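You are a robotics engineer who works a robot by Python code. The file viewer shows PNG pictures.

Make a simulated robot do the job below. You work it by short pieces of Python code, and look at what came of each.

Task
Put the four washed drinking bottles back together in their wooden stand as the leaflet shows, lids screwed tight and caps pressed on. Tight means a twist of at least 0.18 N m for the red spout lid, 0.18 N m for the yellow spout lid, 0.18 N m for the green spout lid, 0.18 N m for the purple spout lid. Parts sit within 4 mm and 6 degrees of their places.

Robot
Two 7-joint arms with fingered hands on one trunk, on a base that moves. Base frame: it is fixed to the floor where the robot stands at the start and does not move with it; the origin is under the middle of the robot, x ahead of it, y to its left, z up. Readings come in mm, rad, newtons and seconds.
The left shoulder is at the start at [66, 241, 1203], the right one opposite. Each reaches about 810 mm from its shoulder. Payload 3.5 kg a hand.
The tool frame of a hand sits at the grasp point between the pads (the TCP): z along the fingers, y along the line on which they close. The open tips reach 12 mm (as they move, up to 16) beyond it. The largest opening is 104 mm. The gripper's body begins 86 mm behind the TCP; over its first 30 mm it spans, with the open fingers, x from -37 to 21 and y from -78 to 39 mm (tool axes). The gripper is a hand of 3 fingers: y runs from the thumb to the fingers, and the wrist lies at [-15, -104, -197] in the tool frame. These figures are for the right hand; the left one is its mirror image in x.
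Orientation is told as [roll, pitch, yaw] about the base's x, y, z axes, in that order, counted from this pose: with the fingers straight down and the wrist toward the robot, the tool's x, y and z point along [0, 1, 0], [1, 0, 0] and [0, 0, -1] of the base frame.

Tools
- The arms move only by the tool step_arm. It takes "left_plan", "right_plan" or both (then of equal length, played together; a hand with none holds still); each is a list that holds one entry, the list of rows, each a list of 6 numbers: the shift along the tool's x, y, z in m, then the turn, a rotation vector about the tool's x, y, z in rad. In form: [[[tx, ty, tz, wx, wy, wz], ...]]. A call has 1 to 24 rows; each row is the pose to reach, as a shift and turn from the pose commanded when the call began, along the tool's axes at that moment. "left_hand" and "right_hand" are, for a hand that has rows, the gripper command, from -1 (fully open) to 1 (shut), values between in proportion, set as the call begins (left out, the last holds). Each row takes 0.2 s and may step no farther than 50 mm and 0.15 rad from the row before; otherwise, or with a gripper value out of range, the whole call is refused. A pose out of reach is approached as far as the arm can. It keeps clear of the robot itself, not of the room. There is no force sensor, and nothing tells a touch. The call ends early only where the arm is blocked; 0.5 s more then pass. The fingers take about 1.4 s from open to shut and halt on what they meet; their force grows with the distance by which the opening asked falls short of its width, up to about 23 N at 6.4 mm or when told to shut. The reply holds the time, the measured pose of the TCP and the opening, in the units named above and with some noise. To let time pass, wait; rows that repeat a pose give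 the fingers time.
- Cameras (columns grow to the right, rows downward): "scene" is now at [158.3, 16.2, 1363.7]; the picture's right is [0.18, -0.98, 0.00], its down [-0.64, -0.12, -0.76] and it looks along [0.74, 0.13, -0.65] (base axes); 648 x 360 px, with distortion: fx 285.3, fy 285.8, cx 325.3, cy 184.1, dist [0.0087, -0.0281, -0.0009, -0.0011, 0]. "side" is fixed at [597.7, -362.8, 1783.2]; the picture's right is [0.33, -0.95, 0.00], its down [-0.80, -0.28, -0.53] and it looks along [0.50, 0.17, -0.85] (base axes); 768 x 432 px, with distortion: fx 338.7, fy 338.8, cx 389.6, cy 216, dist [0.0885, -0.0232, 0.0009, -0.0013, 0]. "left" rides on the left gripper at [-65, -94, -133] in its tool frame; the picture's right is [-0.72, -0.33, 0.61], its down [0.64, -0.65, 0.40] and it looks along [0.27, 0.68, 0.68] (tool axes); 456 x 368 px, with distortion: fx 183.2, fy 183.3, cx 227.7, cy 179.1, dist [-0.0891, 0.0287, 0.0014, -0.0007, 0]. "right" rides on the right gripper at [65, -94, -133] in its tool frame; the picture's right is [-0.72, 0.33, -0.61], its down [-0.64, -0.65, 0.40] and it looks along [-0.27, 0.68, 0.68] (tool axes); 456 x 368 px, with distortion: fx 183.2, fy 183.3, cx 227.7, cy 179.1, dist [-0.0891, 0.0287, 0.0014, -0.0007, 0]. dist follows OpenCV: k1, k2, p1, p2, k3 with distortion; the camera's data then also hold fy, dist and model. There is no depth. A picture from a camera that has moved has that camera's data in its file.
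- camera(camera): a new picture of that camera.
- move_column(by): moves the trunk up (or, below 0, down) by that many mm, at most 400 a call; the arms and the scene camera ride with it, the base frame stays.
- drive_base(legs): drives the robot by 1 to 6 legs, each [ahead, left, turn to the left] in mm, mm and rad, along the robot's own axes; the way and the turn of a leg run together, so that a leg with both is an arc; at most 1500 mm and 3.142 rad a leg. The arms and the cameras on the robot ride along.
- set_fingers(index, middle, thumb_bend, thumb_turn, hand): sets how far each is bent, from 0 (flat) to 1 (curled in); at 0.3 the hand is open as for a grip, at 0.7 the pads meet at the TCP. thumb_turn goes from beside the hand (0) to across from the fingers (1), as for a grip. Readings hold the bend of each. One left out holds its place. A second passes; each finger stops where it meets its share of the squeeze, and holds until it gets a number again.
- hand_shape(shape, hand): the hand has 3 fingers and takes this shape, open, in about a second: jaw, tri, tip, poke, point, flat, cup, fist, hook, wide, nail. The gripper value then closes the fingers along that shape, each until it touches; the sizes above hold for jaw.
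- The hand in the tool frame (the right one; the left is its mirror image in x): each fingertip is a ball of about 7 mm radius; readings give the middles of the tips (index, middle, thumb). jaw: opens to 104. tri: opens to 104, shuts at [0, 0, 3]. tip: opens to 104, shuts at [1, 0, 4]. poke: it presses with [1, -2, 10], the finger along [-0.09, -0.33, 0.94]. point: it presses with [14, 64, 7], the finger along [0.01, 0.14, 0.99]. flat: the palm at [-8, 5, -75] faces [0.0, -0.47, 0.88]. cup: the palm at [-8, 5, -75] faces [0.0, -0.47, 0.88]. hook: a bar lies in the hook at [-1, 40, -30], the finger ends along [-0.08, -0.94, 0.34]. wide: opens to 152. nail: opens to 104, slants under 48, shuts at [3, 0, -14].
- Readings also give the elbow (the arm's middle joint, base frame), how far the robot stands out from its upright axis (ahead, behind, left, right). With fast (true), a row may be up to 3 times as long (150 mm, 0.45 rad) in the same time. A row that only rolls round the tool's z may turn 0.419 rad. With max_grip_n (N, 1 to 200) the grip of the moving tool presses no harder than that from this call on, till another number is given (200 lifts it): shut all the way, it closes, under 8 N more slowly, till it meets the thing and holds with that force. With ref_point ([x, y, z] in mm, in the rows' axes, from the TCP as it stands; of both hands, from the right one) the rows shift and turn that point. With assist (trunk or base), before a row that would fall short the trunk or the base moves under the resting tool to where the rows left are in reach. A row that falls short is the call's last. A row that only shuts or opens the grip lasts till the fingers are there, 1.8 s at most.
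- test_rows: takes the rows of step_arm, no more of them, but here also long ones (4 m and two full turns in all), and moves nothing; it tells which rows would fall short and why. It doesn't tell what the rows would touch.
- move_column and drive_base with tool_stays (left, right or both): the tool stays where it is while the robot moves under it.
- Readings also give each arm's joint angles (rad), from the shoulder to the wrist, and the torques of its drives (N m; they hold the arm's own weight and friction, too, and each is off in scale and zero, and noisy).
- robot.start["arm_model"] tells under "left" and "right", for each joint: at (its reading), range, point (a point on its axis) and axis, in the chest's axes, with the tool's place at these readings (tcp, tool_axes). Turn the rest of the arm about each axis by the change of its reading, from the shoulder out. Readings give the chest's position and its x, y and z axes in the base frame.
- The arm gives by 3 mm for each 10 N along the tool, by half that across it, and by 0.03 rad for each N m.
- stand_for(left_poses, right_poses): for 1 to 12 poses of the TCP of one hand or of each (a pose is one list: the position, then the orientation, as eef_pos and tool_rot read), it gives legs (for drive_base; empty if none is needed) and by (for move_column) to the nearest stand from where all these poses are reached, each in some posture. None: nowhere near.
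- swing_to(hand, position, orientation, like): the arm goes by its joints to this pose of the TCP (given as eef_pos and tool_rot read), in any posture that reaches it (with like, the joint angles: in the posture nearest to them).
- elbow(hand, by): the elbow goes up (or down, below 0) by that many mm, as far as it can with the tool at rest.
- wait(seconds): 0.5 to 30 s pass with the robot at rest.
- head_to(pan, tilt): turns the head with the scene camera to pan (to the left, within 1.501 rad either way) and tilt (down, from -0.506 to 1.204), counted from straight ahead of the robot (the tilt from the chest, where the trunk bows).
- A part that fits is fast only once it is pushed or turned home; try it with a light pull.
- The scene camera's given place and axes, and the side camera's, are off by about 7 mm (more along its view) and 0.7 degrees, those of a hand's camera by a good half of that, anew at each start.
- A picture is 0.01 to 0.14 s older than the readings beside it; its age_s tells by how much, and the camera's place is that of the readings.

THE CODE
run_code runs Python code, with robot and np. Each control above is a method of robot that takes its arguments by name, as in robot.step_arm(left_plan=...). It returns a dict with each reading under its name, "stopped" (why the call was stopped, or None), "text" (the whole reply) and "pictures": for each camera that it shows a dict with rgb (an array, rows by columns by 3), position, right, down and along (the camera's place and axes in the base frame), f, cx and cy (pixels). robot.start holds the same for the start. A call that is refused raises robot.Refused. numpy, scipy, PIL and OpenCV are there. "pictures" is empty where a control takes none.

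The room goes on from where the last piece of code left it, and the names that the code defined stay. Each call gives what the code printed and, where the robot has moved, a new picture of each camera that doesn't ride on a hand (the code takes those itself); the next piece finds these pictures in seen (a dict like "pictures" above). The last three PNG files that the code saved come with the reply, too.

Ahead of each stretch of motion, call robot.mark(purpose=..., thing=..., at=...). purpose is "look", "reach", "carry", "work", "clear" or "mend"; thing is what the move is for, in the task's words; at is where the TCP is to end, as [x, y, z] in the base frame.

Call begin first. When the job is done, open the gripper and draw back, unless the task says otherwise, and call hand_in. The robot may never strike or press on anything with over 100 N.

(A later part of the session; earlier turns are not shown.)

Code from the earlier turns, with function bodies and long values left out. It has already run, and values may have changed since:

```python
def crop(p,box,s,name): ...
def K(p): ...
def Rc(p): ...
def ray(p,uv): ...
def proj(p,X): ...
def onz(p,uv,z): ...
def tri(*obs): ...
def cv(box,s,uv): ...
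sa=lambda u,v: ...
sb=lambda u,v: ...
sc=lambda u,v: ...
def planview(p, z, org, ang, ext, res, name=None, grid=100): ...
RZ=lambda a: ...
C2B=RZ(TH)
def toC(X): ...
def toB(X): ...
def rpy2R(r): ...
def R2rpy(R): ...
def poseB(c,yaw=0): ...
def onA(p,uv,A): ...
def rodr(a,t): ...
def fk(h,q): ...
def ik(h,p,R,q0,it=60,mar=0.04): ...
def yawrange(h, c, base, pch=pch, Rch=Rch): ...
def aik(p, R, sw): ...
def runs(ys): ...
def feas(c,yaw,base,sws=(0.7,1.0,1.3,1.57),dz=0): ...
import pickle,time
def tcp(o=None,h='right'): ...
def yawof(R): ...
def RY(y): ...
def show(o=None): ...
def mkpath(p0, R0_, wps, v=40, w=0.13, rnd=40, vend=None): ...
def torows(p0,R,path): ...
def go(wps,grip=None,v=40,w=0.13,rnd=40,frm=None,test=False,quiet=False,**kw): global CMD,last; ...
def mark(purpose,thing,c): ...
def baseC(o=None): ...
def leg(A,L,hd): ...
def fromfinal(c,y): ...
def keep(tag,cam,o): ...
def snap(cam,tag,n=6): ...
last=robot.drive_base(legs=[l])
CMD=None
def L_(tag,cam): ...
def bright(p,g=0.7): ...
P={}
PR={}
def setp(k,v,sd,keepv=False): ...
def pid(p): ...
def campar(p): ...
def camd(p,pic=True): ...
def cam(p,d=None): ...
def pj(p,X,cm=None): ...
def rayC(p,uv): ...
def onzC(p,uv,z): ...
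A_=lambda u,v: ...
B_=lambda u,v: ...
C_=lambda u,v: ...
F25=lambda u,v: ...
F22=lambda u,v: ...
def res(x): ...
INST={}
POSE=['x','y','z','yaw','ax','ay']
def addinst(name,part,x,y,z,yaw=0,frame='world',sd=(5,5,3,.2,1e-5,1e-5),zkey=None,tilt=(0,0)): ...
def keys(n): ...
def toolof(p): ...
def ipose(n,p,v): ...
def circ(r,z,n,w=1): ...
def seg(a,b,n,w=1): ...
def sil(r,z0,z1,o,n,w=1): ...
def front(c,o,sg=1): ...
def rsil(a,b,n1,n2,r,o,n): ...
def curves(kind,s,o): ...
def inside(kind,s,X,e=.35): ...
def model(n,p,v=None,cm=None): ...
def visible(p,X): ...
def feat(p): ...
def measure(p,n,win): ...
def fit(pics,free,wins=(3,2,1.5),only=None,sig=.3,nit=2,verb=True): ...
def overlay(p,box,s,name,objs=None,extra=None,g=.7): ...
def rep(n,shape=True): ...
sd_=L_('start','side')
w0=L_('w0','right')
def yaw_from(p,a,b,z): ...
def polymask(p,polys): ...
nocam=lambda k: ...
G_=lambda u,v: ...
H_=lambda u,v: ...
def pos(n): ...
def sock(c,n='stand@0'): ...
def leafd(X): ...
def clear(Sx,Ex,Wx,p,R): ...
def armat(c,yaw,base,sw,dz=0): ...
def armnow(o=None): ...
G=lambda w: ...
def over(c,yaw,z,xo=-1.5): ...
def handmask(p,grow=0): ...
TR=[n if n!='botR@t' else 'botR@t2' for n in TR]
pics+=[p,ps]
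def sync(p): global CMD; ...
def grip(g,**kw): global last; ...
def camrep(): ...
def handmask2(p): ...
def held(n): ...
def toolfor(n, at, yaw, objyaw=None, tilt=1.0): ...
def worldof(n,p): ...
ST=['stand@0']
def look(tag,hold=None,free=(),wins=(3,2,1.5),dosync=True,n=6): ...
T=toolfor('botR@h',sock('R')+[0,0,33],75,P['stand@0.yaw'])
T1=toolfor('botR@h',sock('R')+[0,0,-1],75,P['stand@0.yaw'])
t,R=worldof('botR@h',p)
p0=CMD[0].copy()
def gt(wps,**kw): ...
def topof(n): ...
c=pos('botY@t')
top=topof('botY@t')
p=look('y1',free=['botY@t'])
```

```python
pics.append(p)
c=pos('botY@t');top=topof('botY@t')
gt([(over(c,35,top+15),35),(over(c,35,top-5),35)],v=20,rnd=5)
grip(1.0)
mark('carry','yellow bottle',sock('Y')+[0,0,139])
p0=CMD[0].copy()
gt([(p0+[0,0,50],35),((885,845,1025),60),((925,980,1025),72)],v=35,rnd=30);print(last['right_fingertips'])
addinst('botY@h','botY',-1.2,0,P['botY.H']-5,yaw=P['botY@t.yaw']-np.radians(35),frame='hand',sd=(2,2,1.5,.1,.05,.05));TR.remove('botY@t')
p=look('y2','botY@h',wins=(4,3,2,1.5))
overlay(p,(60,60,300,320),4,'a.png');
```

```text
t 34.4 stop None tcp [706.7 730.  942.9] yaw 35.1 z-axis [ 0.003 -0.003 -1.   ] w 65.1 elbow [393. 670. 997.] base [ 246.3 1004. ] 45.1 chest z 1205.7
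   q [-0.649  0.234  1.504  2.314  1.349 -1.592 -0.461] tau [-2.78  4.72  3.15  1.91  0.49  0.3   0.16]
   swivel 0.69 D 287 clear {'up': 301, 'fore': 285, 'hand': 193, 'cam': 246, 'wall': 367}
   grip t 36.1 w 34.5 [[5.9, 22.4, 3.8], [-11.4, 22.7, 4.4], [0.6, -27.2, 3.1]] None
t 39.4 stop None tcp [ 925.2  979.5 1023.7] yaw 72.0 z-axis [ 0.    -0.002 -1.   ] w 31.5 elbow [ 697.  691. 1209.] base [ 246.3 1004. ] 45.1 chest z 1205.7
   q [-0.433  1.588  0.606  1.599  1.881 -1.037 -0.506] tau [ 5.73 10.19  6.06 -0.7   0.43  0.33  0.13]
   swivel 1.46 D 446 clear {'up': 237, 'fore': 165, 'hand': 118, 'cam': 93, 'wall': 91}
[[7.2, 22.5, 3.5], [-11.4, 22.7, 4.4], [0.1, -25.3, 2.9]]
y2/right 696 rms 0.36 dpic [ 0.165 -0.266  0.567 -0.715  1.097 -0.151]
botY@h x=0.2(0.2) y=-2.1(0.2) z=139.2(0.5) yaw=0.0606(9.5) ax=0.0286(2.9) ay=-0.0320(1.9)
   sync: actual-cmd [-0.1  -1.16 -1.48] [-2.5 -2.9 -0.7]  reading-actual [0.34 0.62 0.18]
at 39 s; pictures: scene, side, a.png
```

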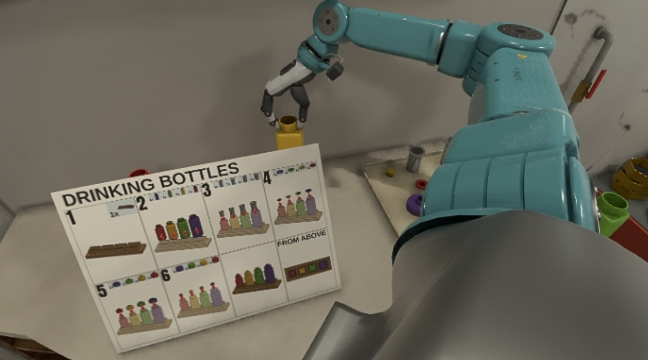

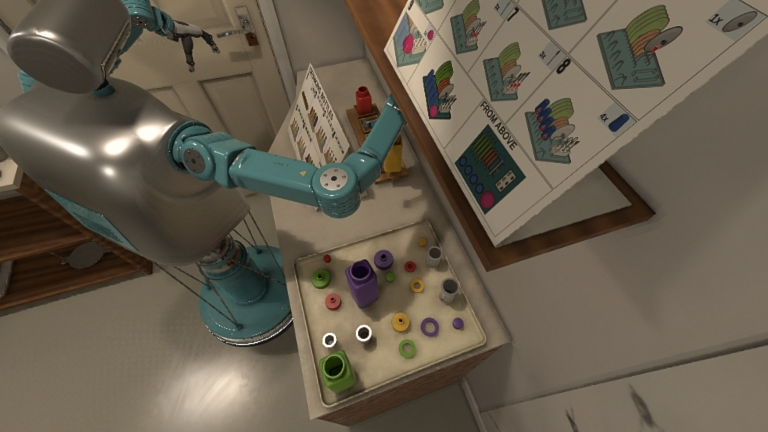

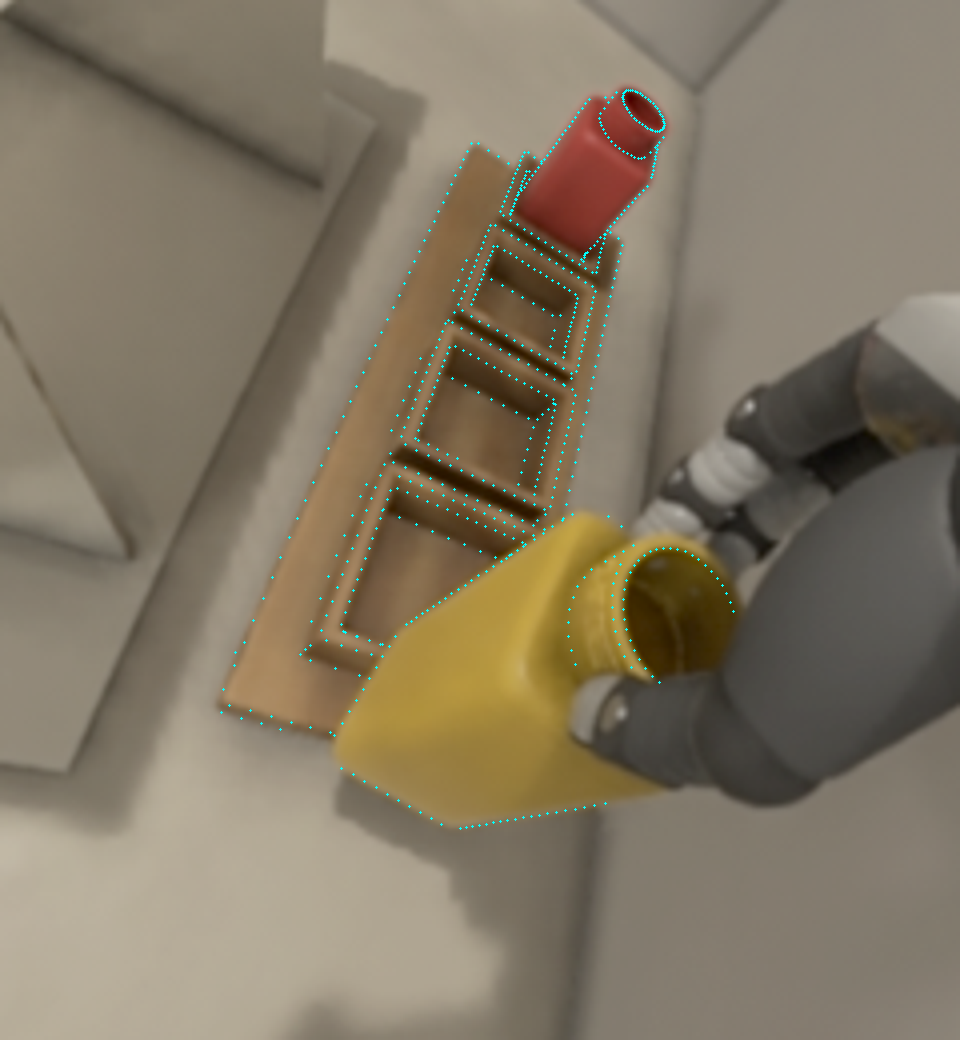

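```python
pics.append(p)
def placebot(c,yaw):
    n='bot%s@h'%c;sy=P['stand@0.yaw']
    T=toolfor(n,sock(c)+[0,0,42],yaw,sy)
    gt([(T[0]+[0,-25,12],T[1]),T],v=35,rnd=20)
    p=look(c+'over',n);t,R=worldof(n,p);e=t-sock(c);print('offset',e,R[:,2]);pics.append(p)
    overlay(p,(60,110,290,350),4,'a.png')
    if np.hypot(*e[:2])>3.5:return False
    gt([toolfor(n,sock(c)+[0,0,33],yaw,sy),toolfor(n,sock(c)+[0,0,0.3],yaw,sy)],v=10,rnd=3)
    p=look(c+'in',n,dosync=False);t,R=worldof(n,p);print('offset',t-sock(c),R[:,2],toolof(p)[0]-CMD[0])
    overlay(p,(60,110,290,350),4,'b.png');return True
placebot('Y',85)
```

```text
t 41.7 stop None tcp [ 921.8 1234.5 1004.7] yaw 86.1 z-axis [ 0.033  0.029 -0.999] w 31.5 elbow [ 757.  908. 1263.] base [ 246.3 1004. ] 45.1 chest z 1206.0
   q [-1.122  2.388  0.909  1.108  2.419 -0.723 -0.747] tau [11.24  1.54  4.65 -3.35  0.63  0.32  0.12]
   swivel 2.02 D 524 clear {'up': 155, 'fore': 139, 'hand': 120, 'cam': 79, 'wall': 73}
Yover/right 566 rms 0.48 dpic [ 0.328  0.057 -0.289 -2.424  0.951 -0.615]
botY@h x=1.3(0.2) y=-2.4(0.2) z=139.0(0.5) yaw=0.0462(8.9) ax=0.0267(2.8) ay=-0.0367(1.9)
   sync: actual-cmd [-1.15  2.02 -0.04] [-0.7  0.2 -0.8]  reading-actual [-0.94  0.35  1.71]
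offset [-2.286  1.614 42.141] [ 0.005 -0.002  1.   ]
t 43.3 stop None tcp [ 919.8 1235.6  987. ] yaw 87.1 z-axis [ 0.044  0.029 -0.999] w 33.3 elbow [ 754.  918. 1259.] base [ 246.2 1004. ] 45.1 chest z 1206.8
   q [-1.134  2.428  0.819  1.08   2.548 -0.674 -0.85 ] tau [-2.92 -0.92 -5.43 -2.33 -2.5   0.6  -0.49]
   swivel 2.12 D 527 clear {'up': 155, 'fore': 129, 'hand': 115, 'cam': 65, 'wall': 76}
Yin/right 531 rms 0.53 dpic [ 0.22   0.321  0.312 -2.257  1.339 -1.036]
   poor fit: {'botY@h': np.float64(0.69)}
botY@h x=1.5(0.3) y=-6.4(0.3) z=134.9(0.7) yaw=-0.0238(14.3) ax=0.0371(3.5) ay=-0.0194(2.4)
offset [-3.893 -0.982 29.534] [-0.025  0.012  1.   ] [-4.45   3.075 25.238]
at 43 s; pictures: scene, side, a.png, b.png
```

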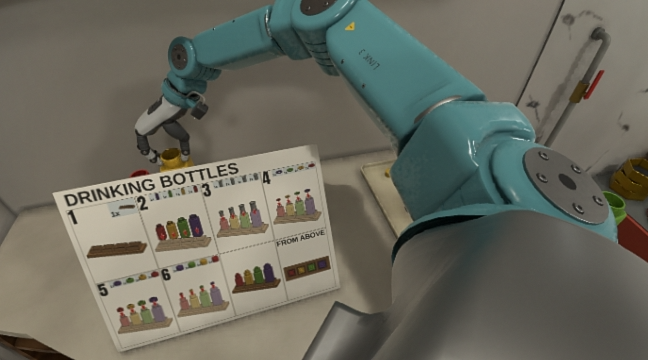

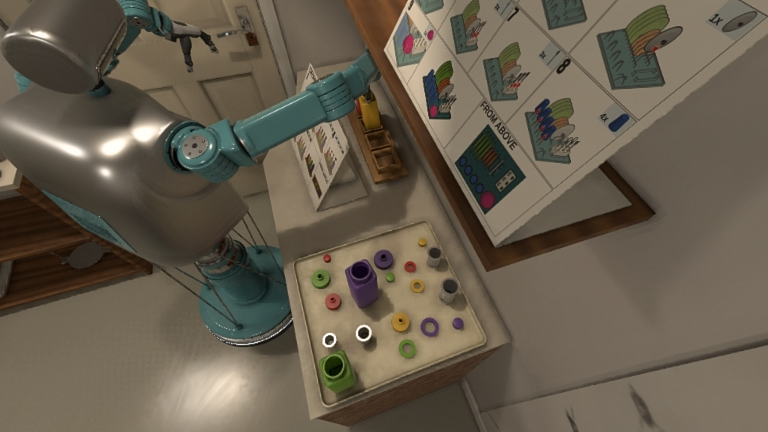

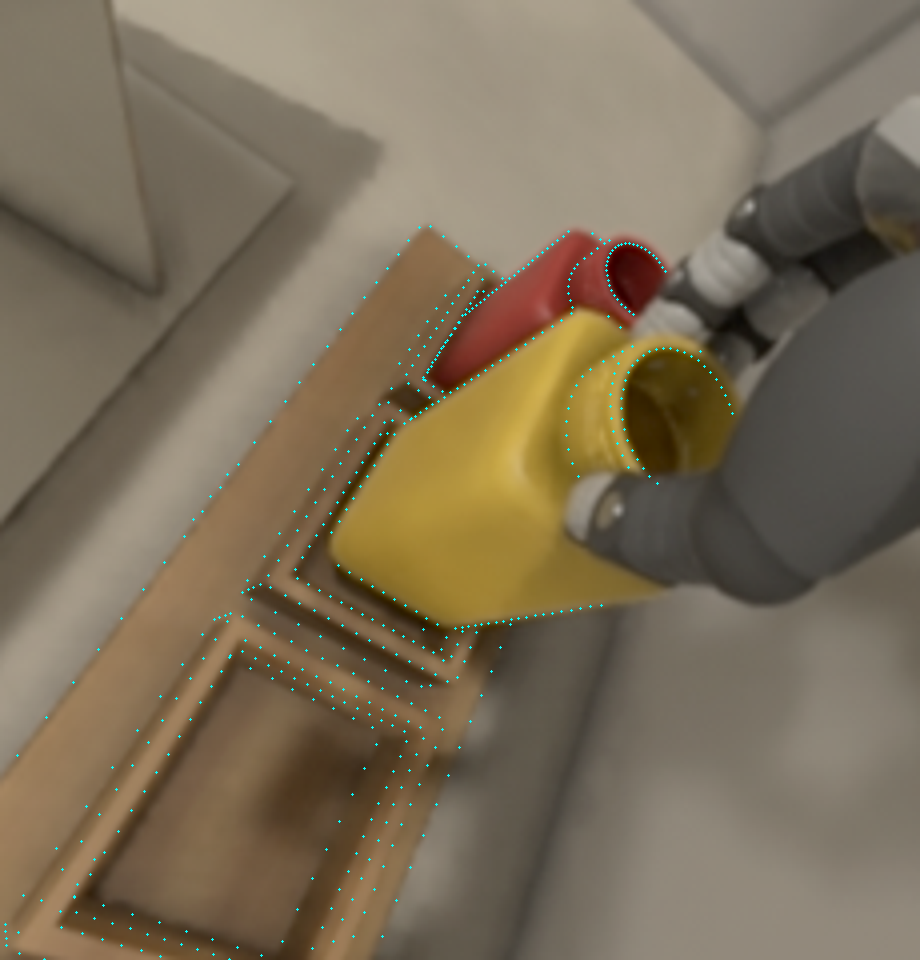

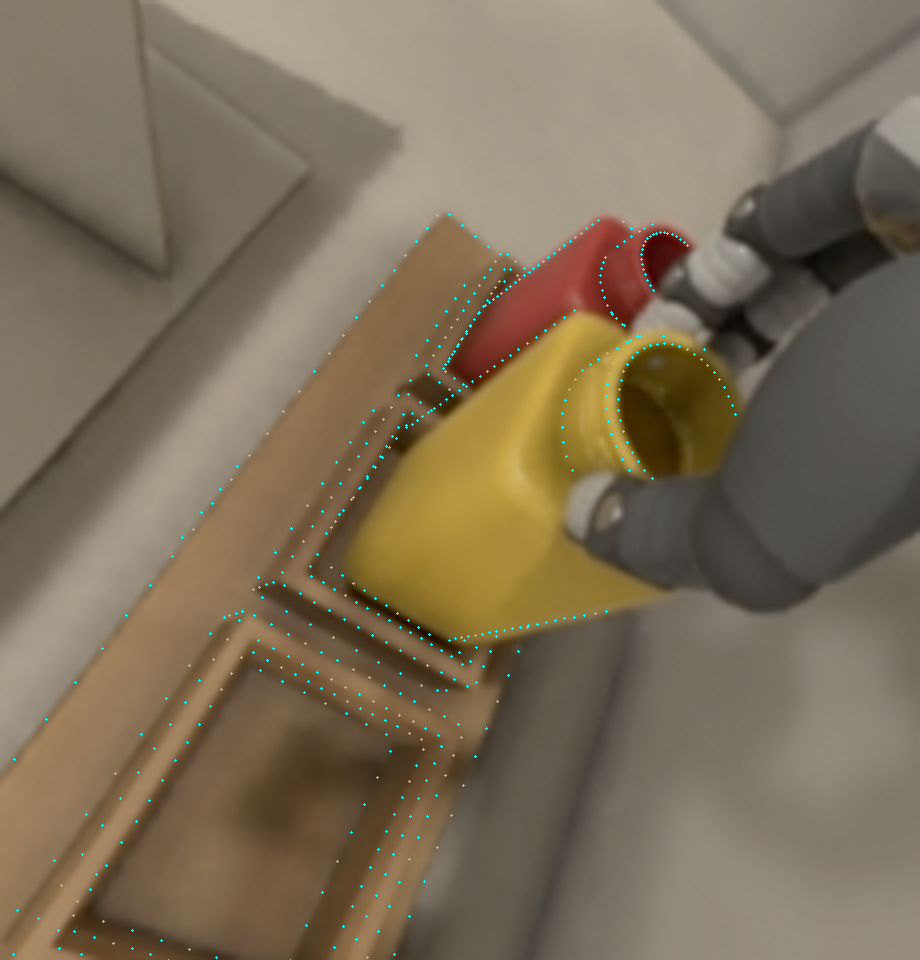

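```python
mark('mend','yellow bottle',CMD[0]+[0,0,42])
go([(CMD[0]+[0,0,42],CMD[1])],v=20);armnow();print(last['right_fingertips'])
p=look('y3','botY@h',wins=(5,4,3,2,1.5));t,R=worldof('botY@h',p);print('offset',t-sock('Y'),R[:,2])
overlay(p,(110,150,260,300),7,'a.png');overlay(L_('Yover','right'),(110,150,260,300),7,'b.png',objs=[]);overlay(L_('Yin','right'),(110,150,260,300),7,'c.png',objs=[]);
```

```text
t 44.5 stop None tcp [ 924.2 1232.2 1005.5] yaw 87.0 z-axis [ 0.04   0.03  -0.999] w 31.3 elbow [ 753.  913. 1270.] base [ 246.3 1004. ] 45.1 chest z 1206.9
   q [-1.084  2.407  0.819  1.098  2.532 -0.709 -0.829] tau [11.58  1.73  4.41 -3.23  0.62  0.19  0.13]
   swivel 2.10 D 525 clear {'up': 162, 'fore': 144, 'hand': 122, 'cam': 81, 'wall': 69}
[[6.4, 20.7, 3.5], [-11.3, 22.6, 4.2], [0.6, -25.2, 2.0]]
y3/right 595 rms 0.48 dpic [-0.099 -0.218  0.431 -0.583  0.289 -1.385]
botY@h x=0.3(0.2) y=-4.3(0.2) z=138.3(0.5) yaw=0.0504(9.0) ax=0.0396(2.9) ay=-0.0296(1.8)
   sync: actual-cmd [ 1.64 -0.78  0.73] [ 3.7 -0.6 -1.3]  reading-actual [-1.82  0.31  1.63]
offset [ 2.649 -2.223 43.689] [-0.007  0.01   1.   ]
at 45 s; pictures: scene, side, a.png, b.png, c.png
```

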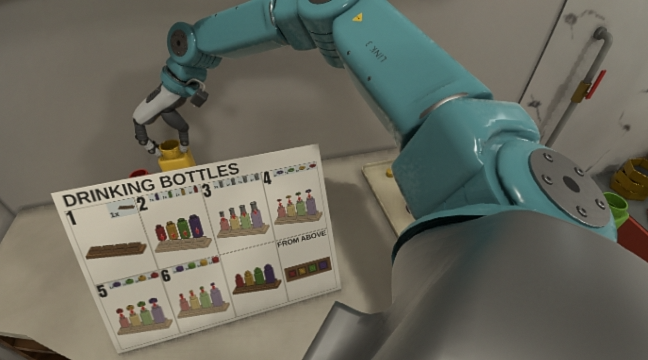

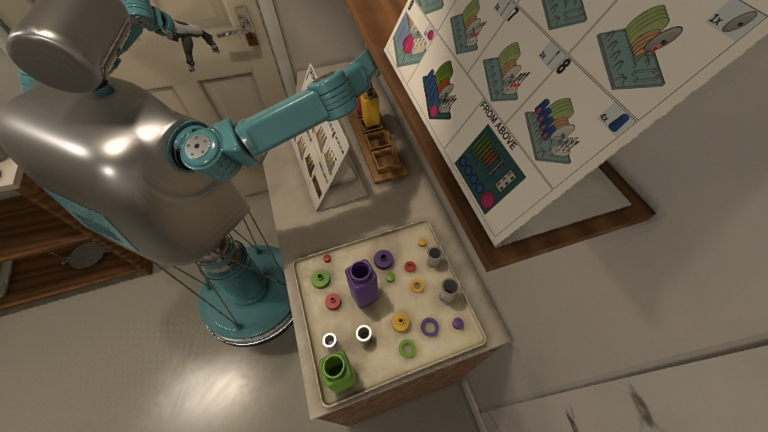

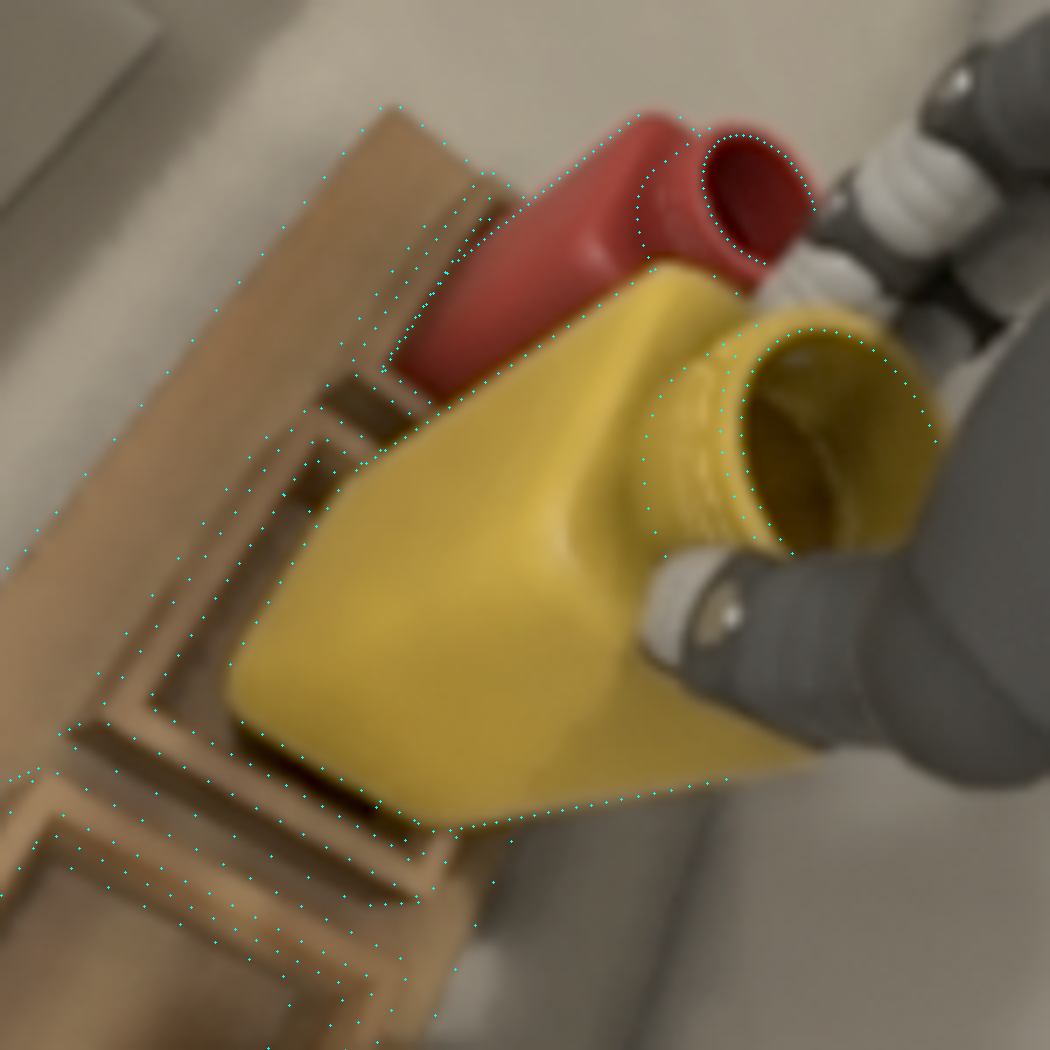

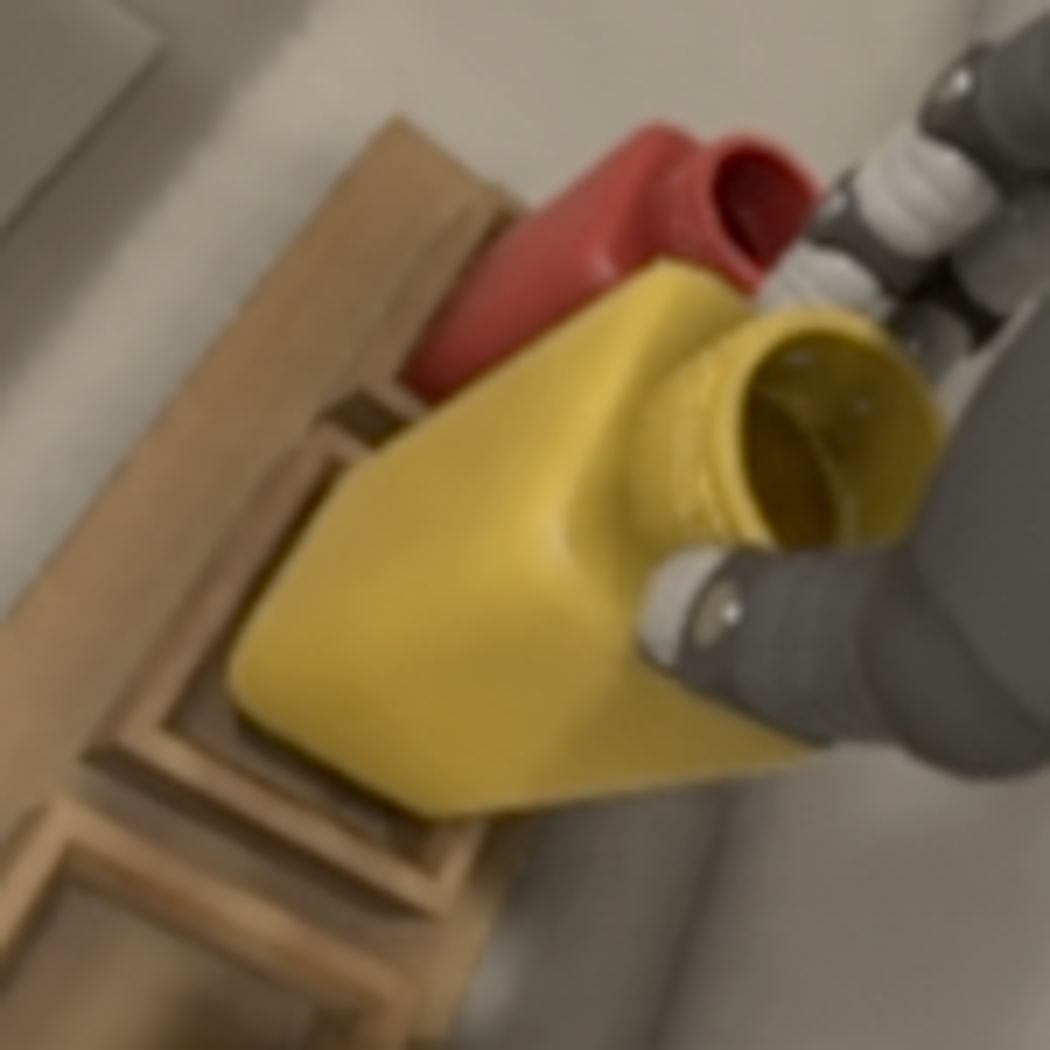

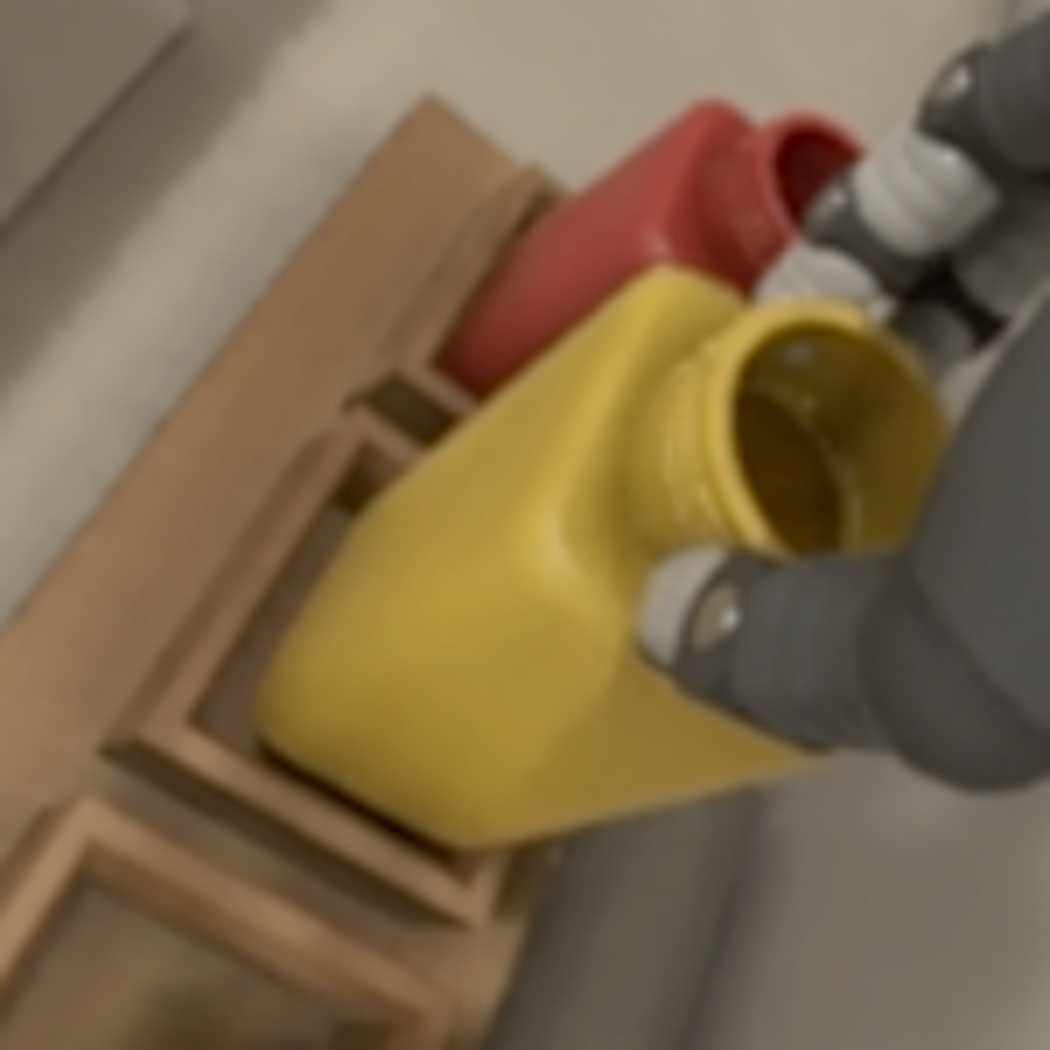

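```python
n='botY@h';sy=P['stand@0.yaw']
mark('mend','yellow bottle',toolfor(n,sock('Y'),85,sy)[0])
go([toolfor(n,sock('Y')+[0,0,36],85,sy)],v=6)
p=look('y4',n);t,R=worldof(n,p);print('offset',t-sock('Y'),R[:,2],np.degrees(np.arctan2(R[1,0],R[0,0])-sy)%90)
overlay(p,(110,150,260,300),7,'a.png');
```

```text
t 45.4 stop None tcp [ 921.6 1235.   997.3] yaw 87.0 z-axis [ 0.029  0.032 -0.999] w 31.3 elbow [ 757.  914. 1265.] base [ 246.3 1004. ] 45.1 chest z 1207.0
   q [-1.105  2.409  0.826  1.098  2.538 -0.7   -0.834] tau [11.67  1.66  4.04 -3.34  0.56  0.29  0.14]
y4/right 560 rms 0.47 dpic [-0.016 -0.639  0.678  0.161  0.912 -0.503]
botY@h x=0.9(0.2) y=-4.2(0.2) z=138.6(0.5) yaw=0.0394(9.0) ax=0.0398(2.9) ay=-0.0349(1.9)
   sync: actual-cmd [-1.    0.39  0.11] [-6.3  2.8  3.4]  reading-actual [-1.81  1.76  0.99]
offset [-2.036 -0.355 35.823] [0.008 0.006 1.   ] 89.56819316801008
at 45 s; pictures: scene, side, a.png
```

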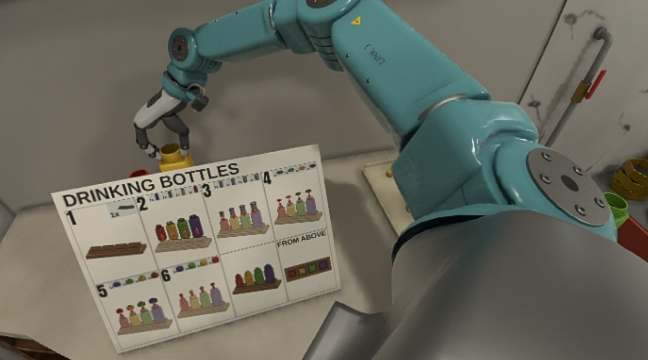

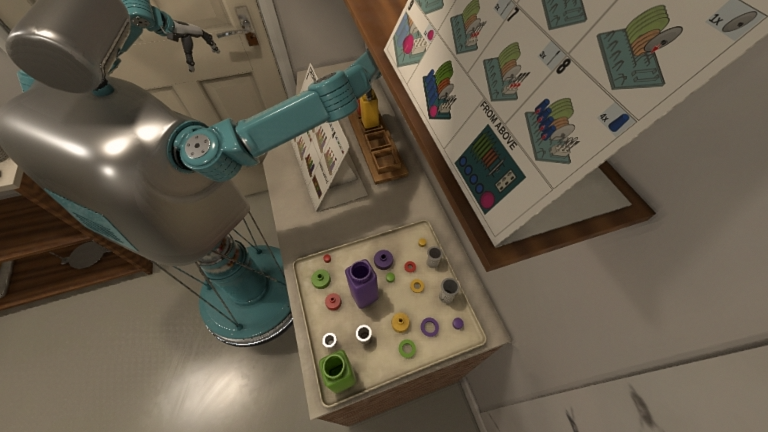

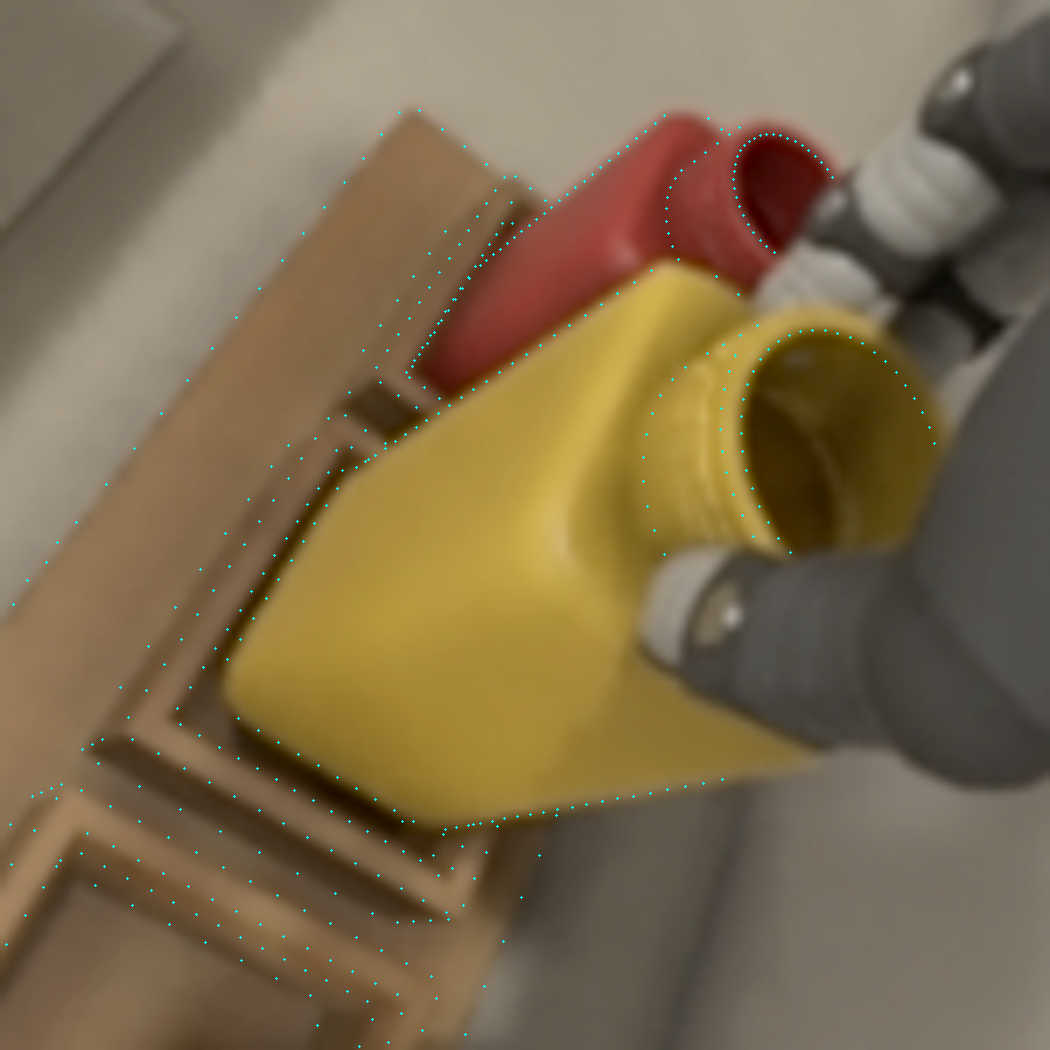

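```python
def jac(o=None):
    o=o or last;Rk=C2B.T@np.array(o['chest axes']).T;p,R,Pj,A=fk('right',o['right_joint angles']);return np.r_[Rk@np.cross(A,p-Pj).T/1000,Rk@A.T]
def dforce(o0,o1):
    dt=np.array(o1['right_joint torques'])-o0['right_joint torques'];J=jac(o1);w=1/np.array([.5,.5,.4,.4,.1,.1,.05])
    return -np.linalg.lstsq(J[:3].T*w[:,None],dt*w,rcond=None)[0]
o0=last
go([(CMD[0]+[1.0,0,-11],CMD[1])],v=5);print('lag',tcp()[0]-CMD[0],'force',dforce(o0,last))
if tcp()[0][2]-CMD[0][2]<3.2:
    o0=last;z=toolfor(n,sock('Y')+[0,0,0.5],85,sy)[0][2]
    go([(np.r_[CMD[0][:2],z],CMD[1])],v=8);print('lag',tcp()[0]-CMD[0],'force',dforce(o0,last))
p=look('y5',n,dosync=False);t,R=worldof(n,p);print('offset',t-sock('Y'),R[:,2])
overlay(p,(110,150,260,300),6,'a.png');
```

```text
t 46.5 stop None tcp [ 924.5 1233.7  985.7] yaw 87.0 z-axis [ 0.031  0.033 -0.999] w 31.3 elbow [ 758.  919. 1259.] base [ 246.3 1004. ] 45.1 chest z 1207.0
   q [-1.134  2.412  0.838  1.08   2.541 -0.689 -0.852] tau [11.35  2.38  4.06 -2.94  0.51  0.31  0.2 ]
lag [0.122 0.471 0.39 ] force [ 0.165 -0.953  1.06 ]
t 47.8 stop None tcp [ 924.9 1234.5  962.9] yaw 87.0 z-axis [ 0.029  0.036 -0.999] w 31.3 elbow [ 757.  919. 1247.] base [ 246.3 1004. ] 45.1 chest z 1207.0
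   q [-1.18   2.424  0.819  1.065  2.594 -0.648 -0.906] tau [11.67  1.59  4.03 -2.94  0.53  0.26  0.13]
lag [0.522 1.302 1.945] force [-0.039  1.014 -0.889]
y5/right 550 rms 0.50 dpic [ 0.303 -0.388  0.401 -0.921  0.859 -0.332]
botY@h x=-1.1(0.2) y=-3.3(0.3) z=136.9(0.5) yaw=0.1077(12.6) ax=0.0266(4.2) ay=-0.0192(2.2)
offset [2.226 0.654 3.053] [-0.009 -0.006  1.   ]
at 48 s; pictures: scene, side, a.png
```

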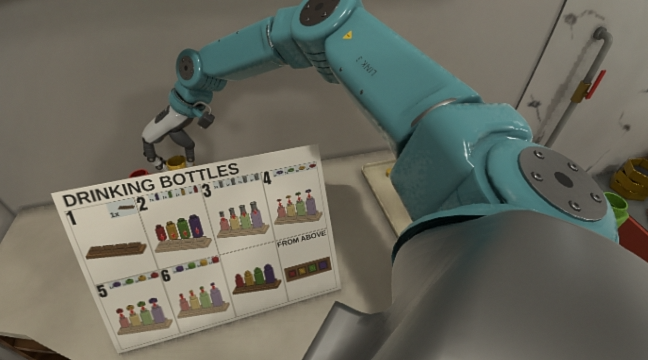

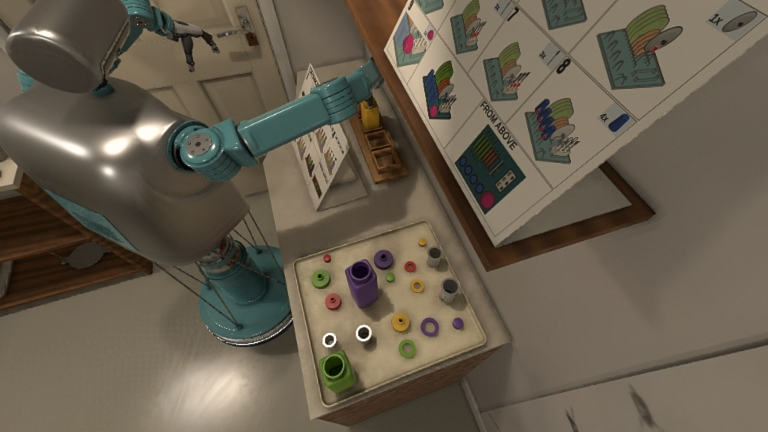

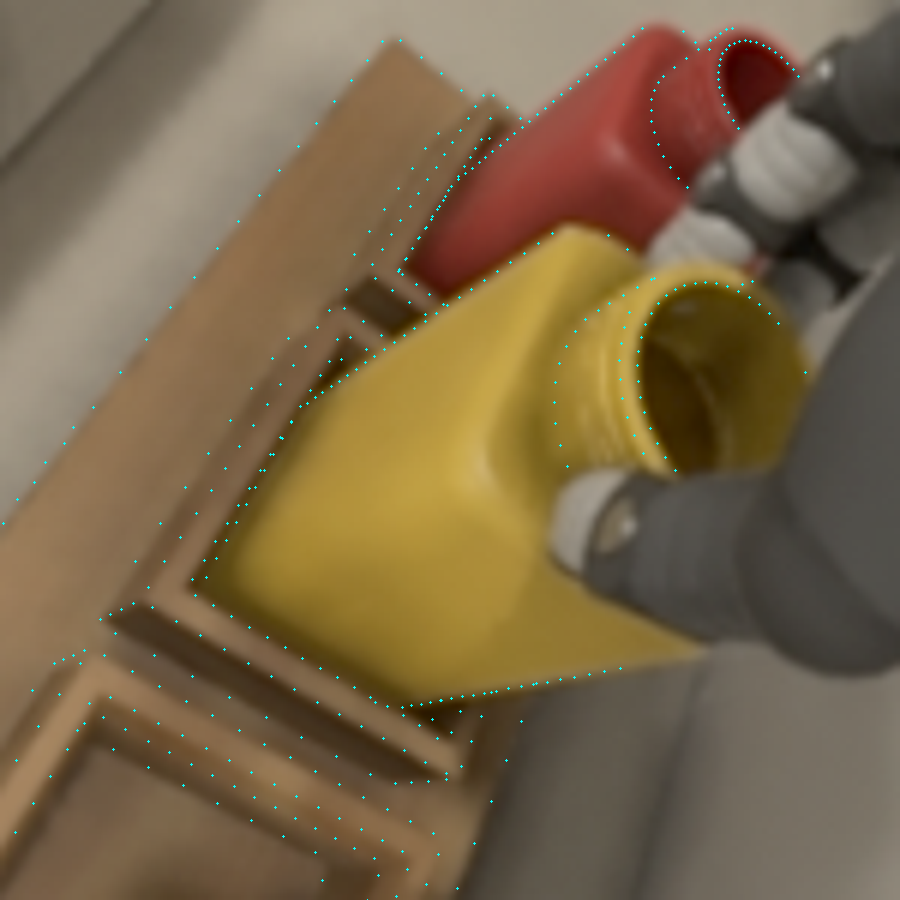

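```python
go([(CMD[0]+[0,0,-1.8],CMD[1])],v=5)
mark('clear','yellow bottle',CMD[0]+[-8,-70,65])
grip(G(60))
p0=CMD[0].copy()
gt([(p0+[0,0,35],CMD[1]),(p0+[-8,-70,65],70)],v=35,rnd=20)
addinst('botY@s','botY',*sock('Y'),yaw=P['stand@0.yaw'],sd=(2,2,2,.05,1e-5,1e-5));ST.append('botY@s')
p=look('y6',free=['botY@s']);print(pos('botY@s')-sock('Y'));pics.append(p)
overlay(p,(60,60,270,340),4,'a.png');
c=pos('botG@t');top=topof('botG@t')
def over(c,yaw,z,xo=-3.,yo=1.): return np.r_[np.array(c[:2])-(RY(yaw)@[xo,yo,0])[:2],z]
go([((900,900,1045),50),((800,600,1055),10),(over(c,-15,top+70),-15),(over(c,-15,top+28),-15)],test=True,rnd=50);
```

```text
t 48.4 stop None tcp [ 924.8 1233.6  961.9] yaw 87.0 z-axis [ 0.029  0.036 -0.999] w 31.3 elbow [ 759.  922. 1251.] base [ 246.3 1004. ] 45.1 chest z 1207.1
   q [-1.176  2.431  0.801  1.058  2.621 -0.646 -0.923] tau [10.05  2.01  3.03 -2.67  0.43  0.04  0.06]
   grip t 50.1 w 60.9 [[5.9, 37.6, 4.9], [-9.9, 38.0, 3.3], [-0.8, -38.3, 2.9]] None
t 51.6 stop None tcp [ 916.1 1162.7 1024.5] yaw 70.1 z-axis [ 0.003  0.004 -1.   ] w 60.4 elbow [ 741.  848. 1321.] base [ 246.3 1004. ] 45.1 chest z 1206.9
   q [-0.731  2.279  0.476  1.468  2.337 -0.531 -0.353] tau [ 9.17  5.41  4.3  -3.53  0.38  0.4   0.21]
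   swivel 2.18 D 469 clear {'up': 219, 'fore': 159, 'hand': 115, 'cam': 84, 'wall': 102}
y6/right 721 rms 0.44 dpic [-1.276  0.183  0.909 -1.673  0.676 -0.253]
botY@s x=930.3(0.3) y=1235.0(0.4) z=823.1(0.6) yaw=0.0157(15.4)
   sync: actual-cmd [ 0.31 -0.6  -0.57] [ 1.5 -1.7 -1.1]  reading-actual [-0.6   0.07  0.92]
[2.018 1.212 1.267]
25 rows: every row is in reach
at 52 s; pictures: scene, side, a.png
```

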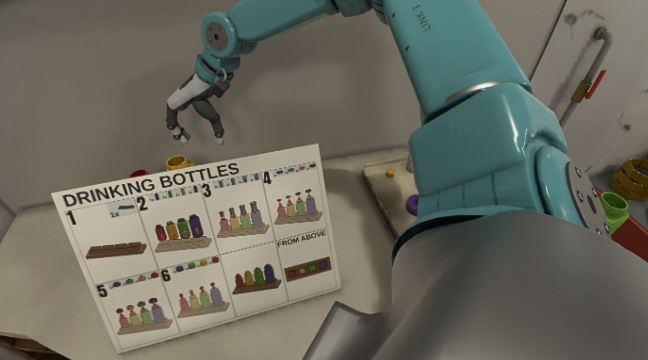

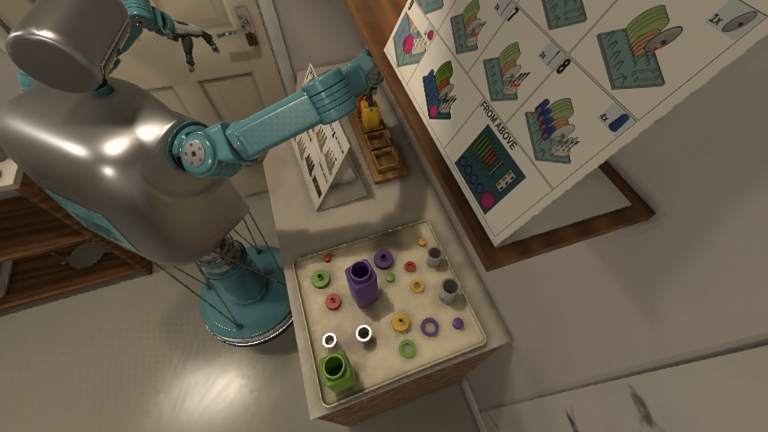

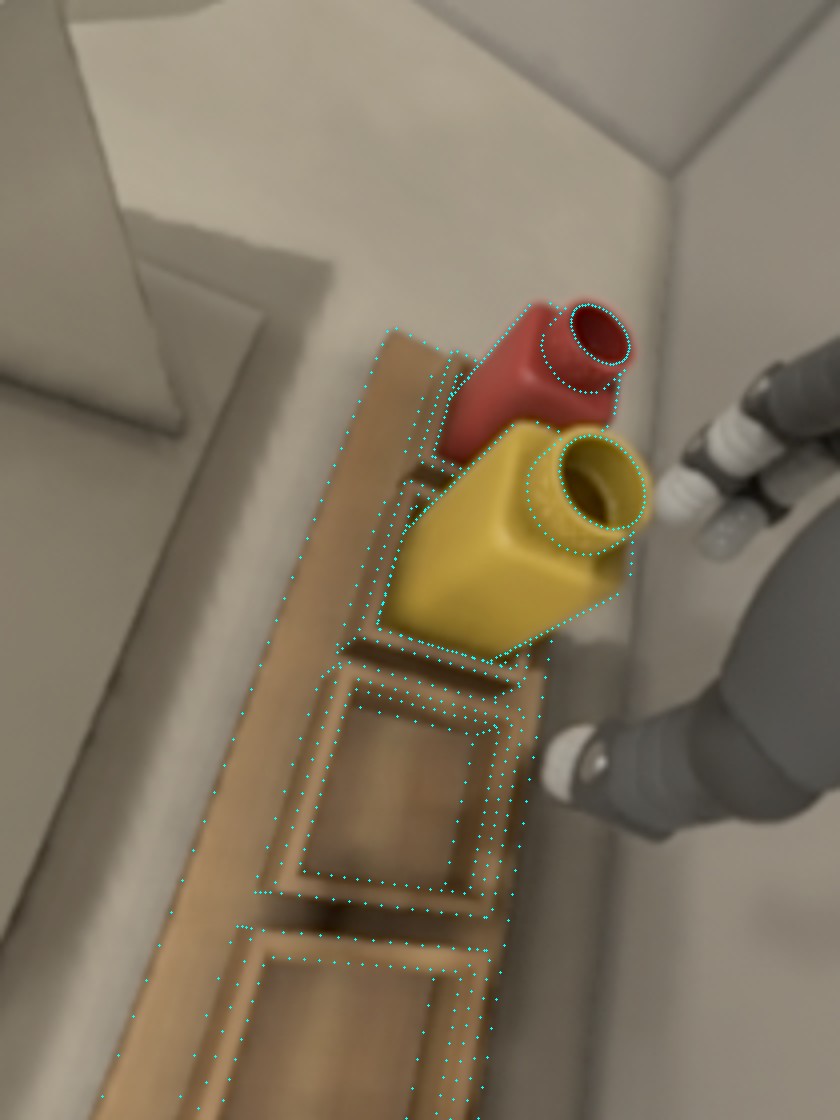

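```python
def freeze(p):
    # give a picture its own copy of a held part's pose
    for j,n in enumerate(p['objs']):
        if INST[n]['frame']=='hand' and '#' not in n:
            m=n+'#'+p['tag'];INST[m]=dict(INST[n])
            for k in POSE:P[m+'.'+k]=P[n+'.'+k];PR[m+'.'+k]=PR[n+'.'+k]
            p['objs'][j]=m;fit([p],lambda k:k.startswith(m+'.'),wins=(4,3,2),only=[m],verb=False)
for x in pics:freeze(x)
t0=time.time();fit(pics,lambda k:True,wins=(1.5,1.2));print(time.time()-t0);rep('stand@0');print(P['tray.z']);camrep();sync(p)
for n in('botR@s','botY@s','botG@t','botP@t'):rep(n)
print(pos('botR@s')-sock('R'),pos('botY@s')-sock('Y'))
print('wall',onzC(p,[cv((60,60),4,u) for u in[(655,300),(622,900)]],P['cnt.z']),onzC(w0,[F25(130,0),F25(400,325)],P['cnt.z']))
o,d=rayC(sd_,(654,212));q=o+d*(1048-o[0])/d[0];print(q,onzC(sd_,[(487,268),(346,0)],q[2]))
```

```text
start/side 1937 rms 0.33 dpic [ 0. -0. -0.  0.  0.  0.]
start/scene 1190 rms 0.39 dpic [0.415 0.139 0.073 1.273 0.775 0.593]
mid2/scene 1442 rms 0.32 dpic [-0.447  0.127 -0.19  -0.847 -0.346 -0.968]
mid2/right 1006 rms 0.35 dpic [ 0.245 -0.323 -0.439 -0.331 -1.178  0.565]
w0/scene 426 rms 0.32 dpic [-0.016 -0.165  0.066 -0.152 -0.447  0.43 ]
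w0/right 1302 rms 0.33 dpic [ 0.866  0.822 -0.319 -0.23  -2.103  0.479]
r1/right 1034 rms 0.33 dpic [-0.867  0.665 -0.543  2.065  0.836  0.539]
r1/scene 483 rms 0.38 dpic [ 0.035 -0.062  0.024 -0.492 -0.248 -0.003]
r2/right 929 rms 0.39 dpic [-0.607 -0.463  0.45   0.256  0.397 -0.209]
r3/right 643 rms 0.33 dpic [ 0.011  0.014  0.298 -0.479  0.55   0.11 ]
r4/right 439 rms 0.37 dpic [-0.069  0.116  0.302  0.116  0.75  -0.345]
r6/right 584 rms 0.39 dpic [-0.25  -0.285  0.088 -0.13  -0.182  0.194]
y1/right 883 rms 0.35 dpic [ 0.489 -0.695  0.273  0.226 -2.573  0.587]
y2/right 680 rms 0.30 dpic [ 0.214  0.13  -0.009  0.375  1.317 -0.543]
Yover/right 554 rms 0.36 dpic [ 0.325  0.111 -0.475 -1.757  0.876 -0.997]
y6/right 739 rms 0.37 dpic [-0.967  0.183  0.262 -0.959 -0.055 -0.074]
22.965470790863037
stand@0 x=928.2(0.5) z=803.6(0.8) yaw=-0.0083(0.9) w=65.2(0.1) l0=-199.1(0.5) l1=200.3(0.7) hb=17.8(0.4) H=50.8(0.4) t=7.4(0.1) sR=28.2(0.1) yR=141.4(0.6) sY=30.8(0.1) yY=56.1(0.5) sG=33.3(0.1) yG=-34.5(0.5) sP=35.9(0.1) yP=-129.9(0.5) c=2.1(0.1) hc=7.2(0.1)
805.1105671013446
right [(np.float64(-0.882), 0.5721), (np.float64(1.0784), 0.4737), (np.float64(1.7123), 0.5575), (np.float64(-0.0022), 0.0007), (np.float64(0.0034), 0.0007), (np.float64(-0.0004), 0.0007)]
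   sync: actual-cmd [-0.21 -0.23  0.58] [0.4 0.7 0.6]  reading-actual [-0.39  0.3   0.33]
botR@s x=929.9(0.6) y=1320.1(0.6) z=824.8(0.8) yaw=-0.0100(8.9) a=25.3(0.1) rc=5.5(0.2) hb=103.9(0.3) H=123.5(0.2) ro=18.4(0.1) ri=15.0(0.0)
botY@s x=930.1(0.6) y=1234.8(0.6) z=823.9(0.9) yaw=0.0211(16.5) a=27.9(0.1) rc=5.8(0.3) hb=126.0(0.3) H=143.3(0.2) ro=20.9(0.0) ri=17.7(0.0)
botG@t x=584.5(0.4) y=409.3(0.4) z=805.1(0.7) yaw=0.0765(6.4) a=29.9(0.1) rc=5.1(0.3) hb=143.5(0.7) H=162.9(0.3) ro=23.4(0.1) ri=20.1(0.1)
botP@t x=703.0(0.4) y=597.2(0.4) z=805.1(0.7) yaw=0.2096(5.0) a=32.0(0.1) rc=5.1(0.3) hb=164.9(0.3) H=183.3(0.2) ro=26.1(0.1) ri=22.7(0.1)
[0.522 0.677 3.406] [1.418 0.625 2.449]
wall [[1048.605 1543.281  803.609]
 [1064.973 1116.69   803.609]] [[1073.677 1307.575  803.609]
 [1050.348  851.231  803.609]]
[1048.     360.848 1421.674] [[ 819.214  360.053 1421.674]
 [ 827.696  986.447 1421.674]]
at 52 s; pictures: none, as the robot has not moved
```

```python
_clear=clear
def clear(Sx,Ex,Wx,p,R):
    d=_clear(Sx,Ex,Wx,p,R);X=np.linspace(Ex,Wx,10);d['shelf']=np.hypot(np.maximum(815-X[:,0],0),np.maximum(1390-X[:,2],0)).min()-52;return d
def sock(c,n='stand@0'): return np.r_[(pos(n)+RZ(P[n+'.yaw'])@[0,P['stand.y'+c],0])[:2],824.]
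c=pos('botG@t');top=topof('botG@t')
mark('reach','green bottle',over(c,-15,top-5))
gt([((900,900,1045),50),((790,590,1055),10),(over(c,-15,top+70),-15),(over(c,-15,top+28),-15)],rnd=50,v=44,grip=G(72))
p=look('g1',free=['botG@t']);print(pos('botG@t')-c)
overlay(p,(0,0,456,368),2.5,'a.png');
```

```text
t 57.2 stop None tcp [585.2 414.9 993.7] yaw -14.7 z-axis [ 0.003  0.001 -1.   ] w 72.3 elbow [ 363.  636. 1045.] base [ 246.3 1004. ] 45.1 chest z 1204.5
   q [-0.824  0.26   2.154  1.548  1.216 -1.642 -0.578] tau [-6.93  5.35  3.47  2.41  0.49  0.3   0.11]
   swivel 0.55 D 455 clear {'up': 299, 'fore': 420, 'hand': 521, 'cam': 484, 'wall': 516, 'shelf': 338}
g1/right 1063 rms 0.49 dpic [ 0.078 -0.784 -0.438 -1.589 -1.507  0.527]
   poor fit: {'botP@t': np.float64(0.68), 'lidP@t': np.float64(0.72), 'capY@t': np.float64(0.77), 'ringY@t': np.float64(0.84)}
botG@t x=584.6(0.1) y=409.4(0.1) z=805.1(0.7) yaw=0.0284(11.1)
   sync: actual-cmd [ 0.33  2.61 -3.35] [ 1.  -1.4  1.3]  reading-actual [ 0.51 -0.19  1.02]
[0.031 0.112 0.   ]
at 57 s; pictures: scene, side, a.png
```

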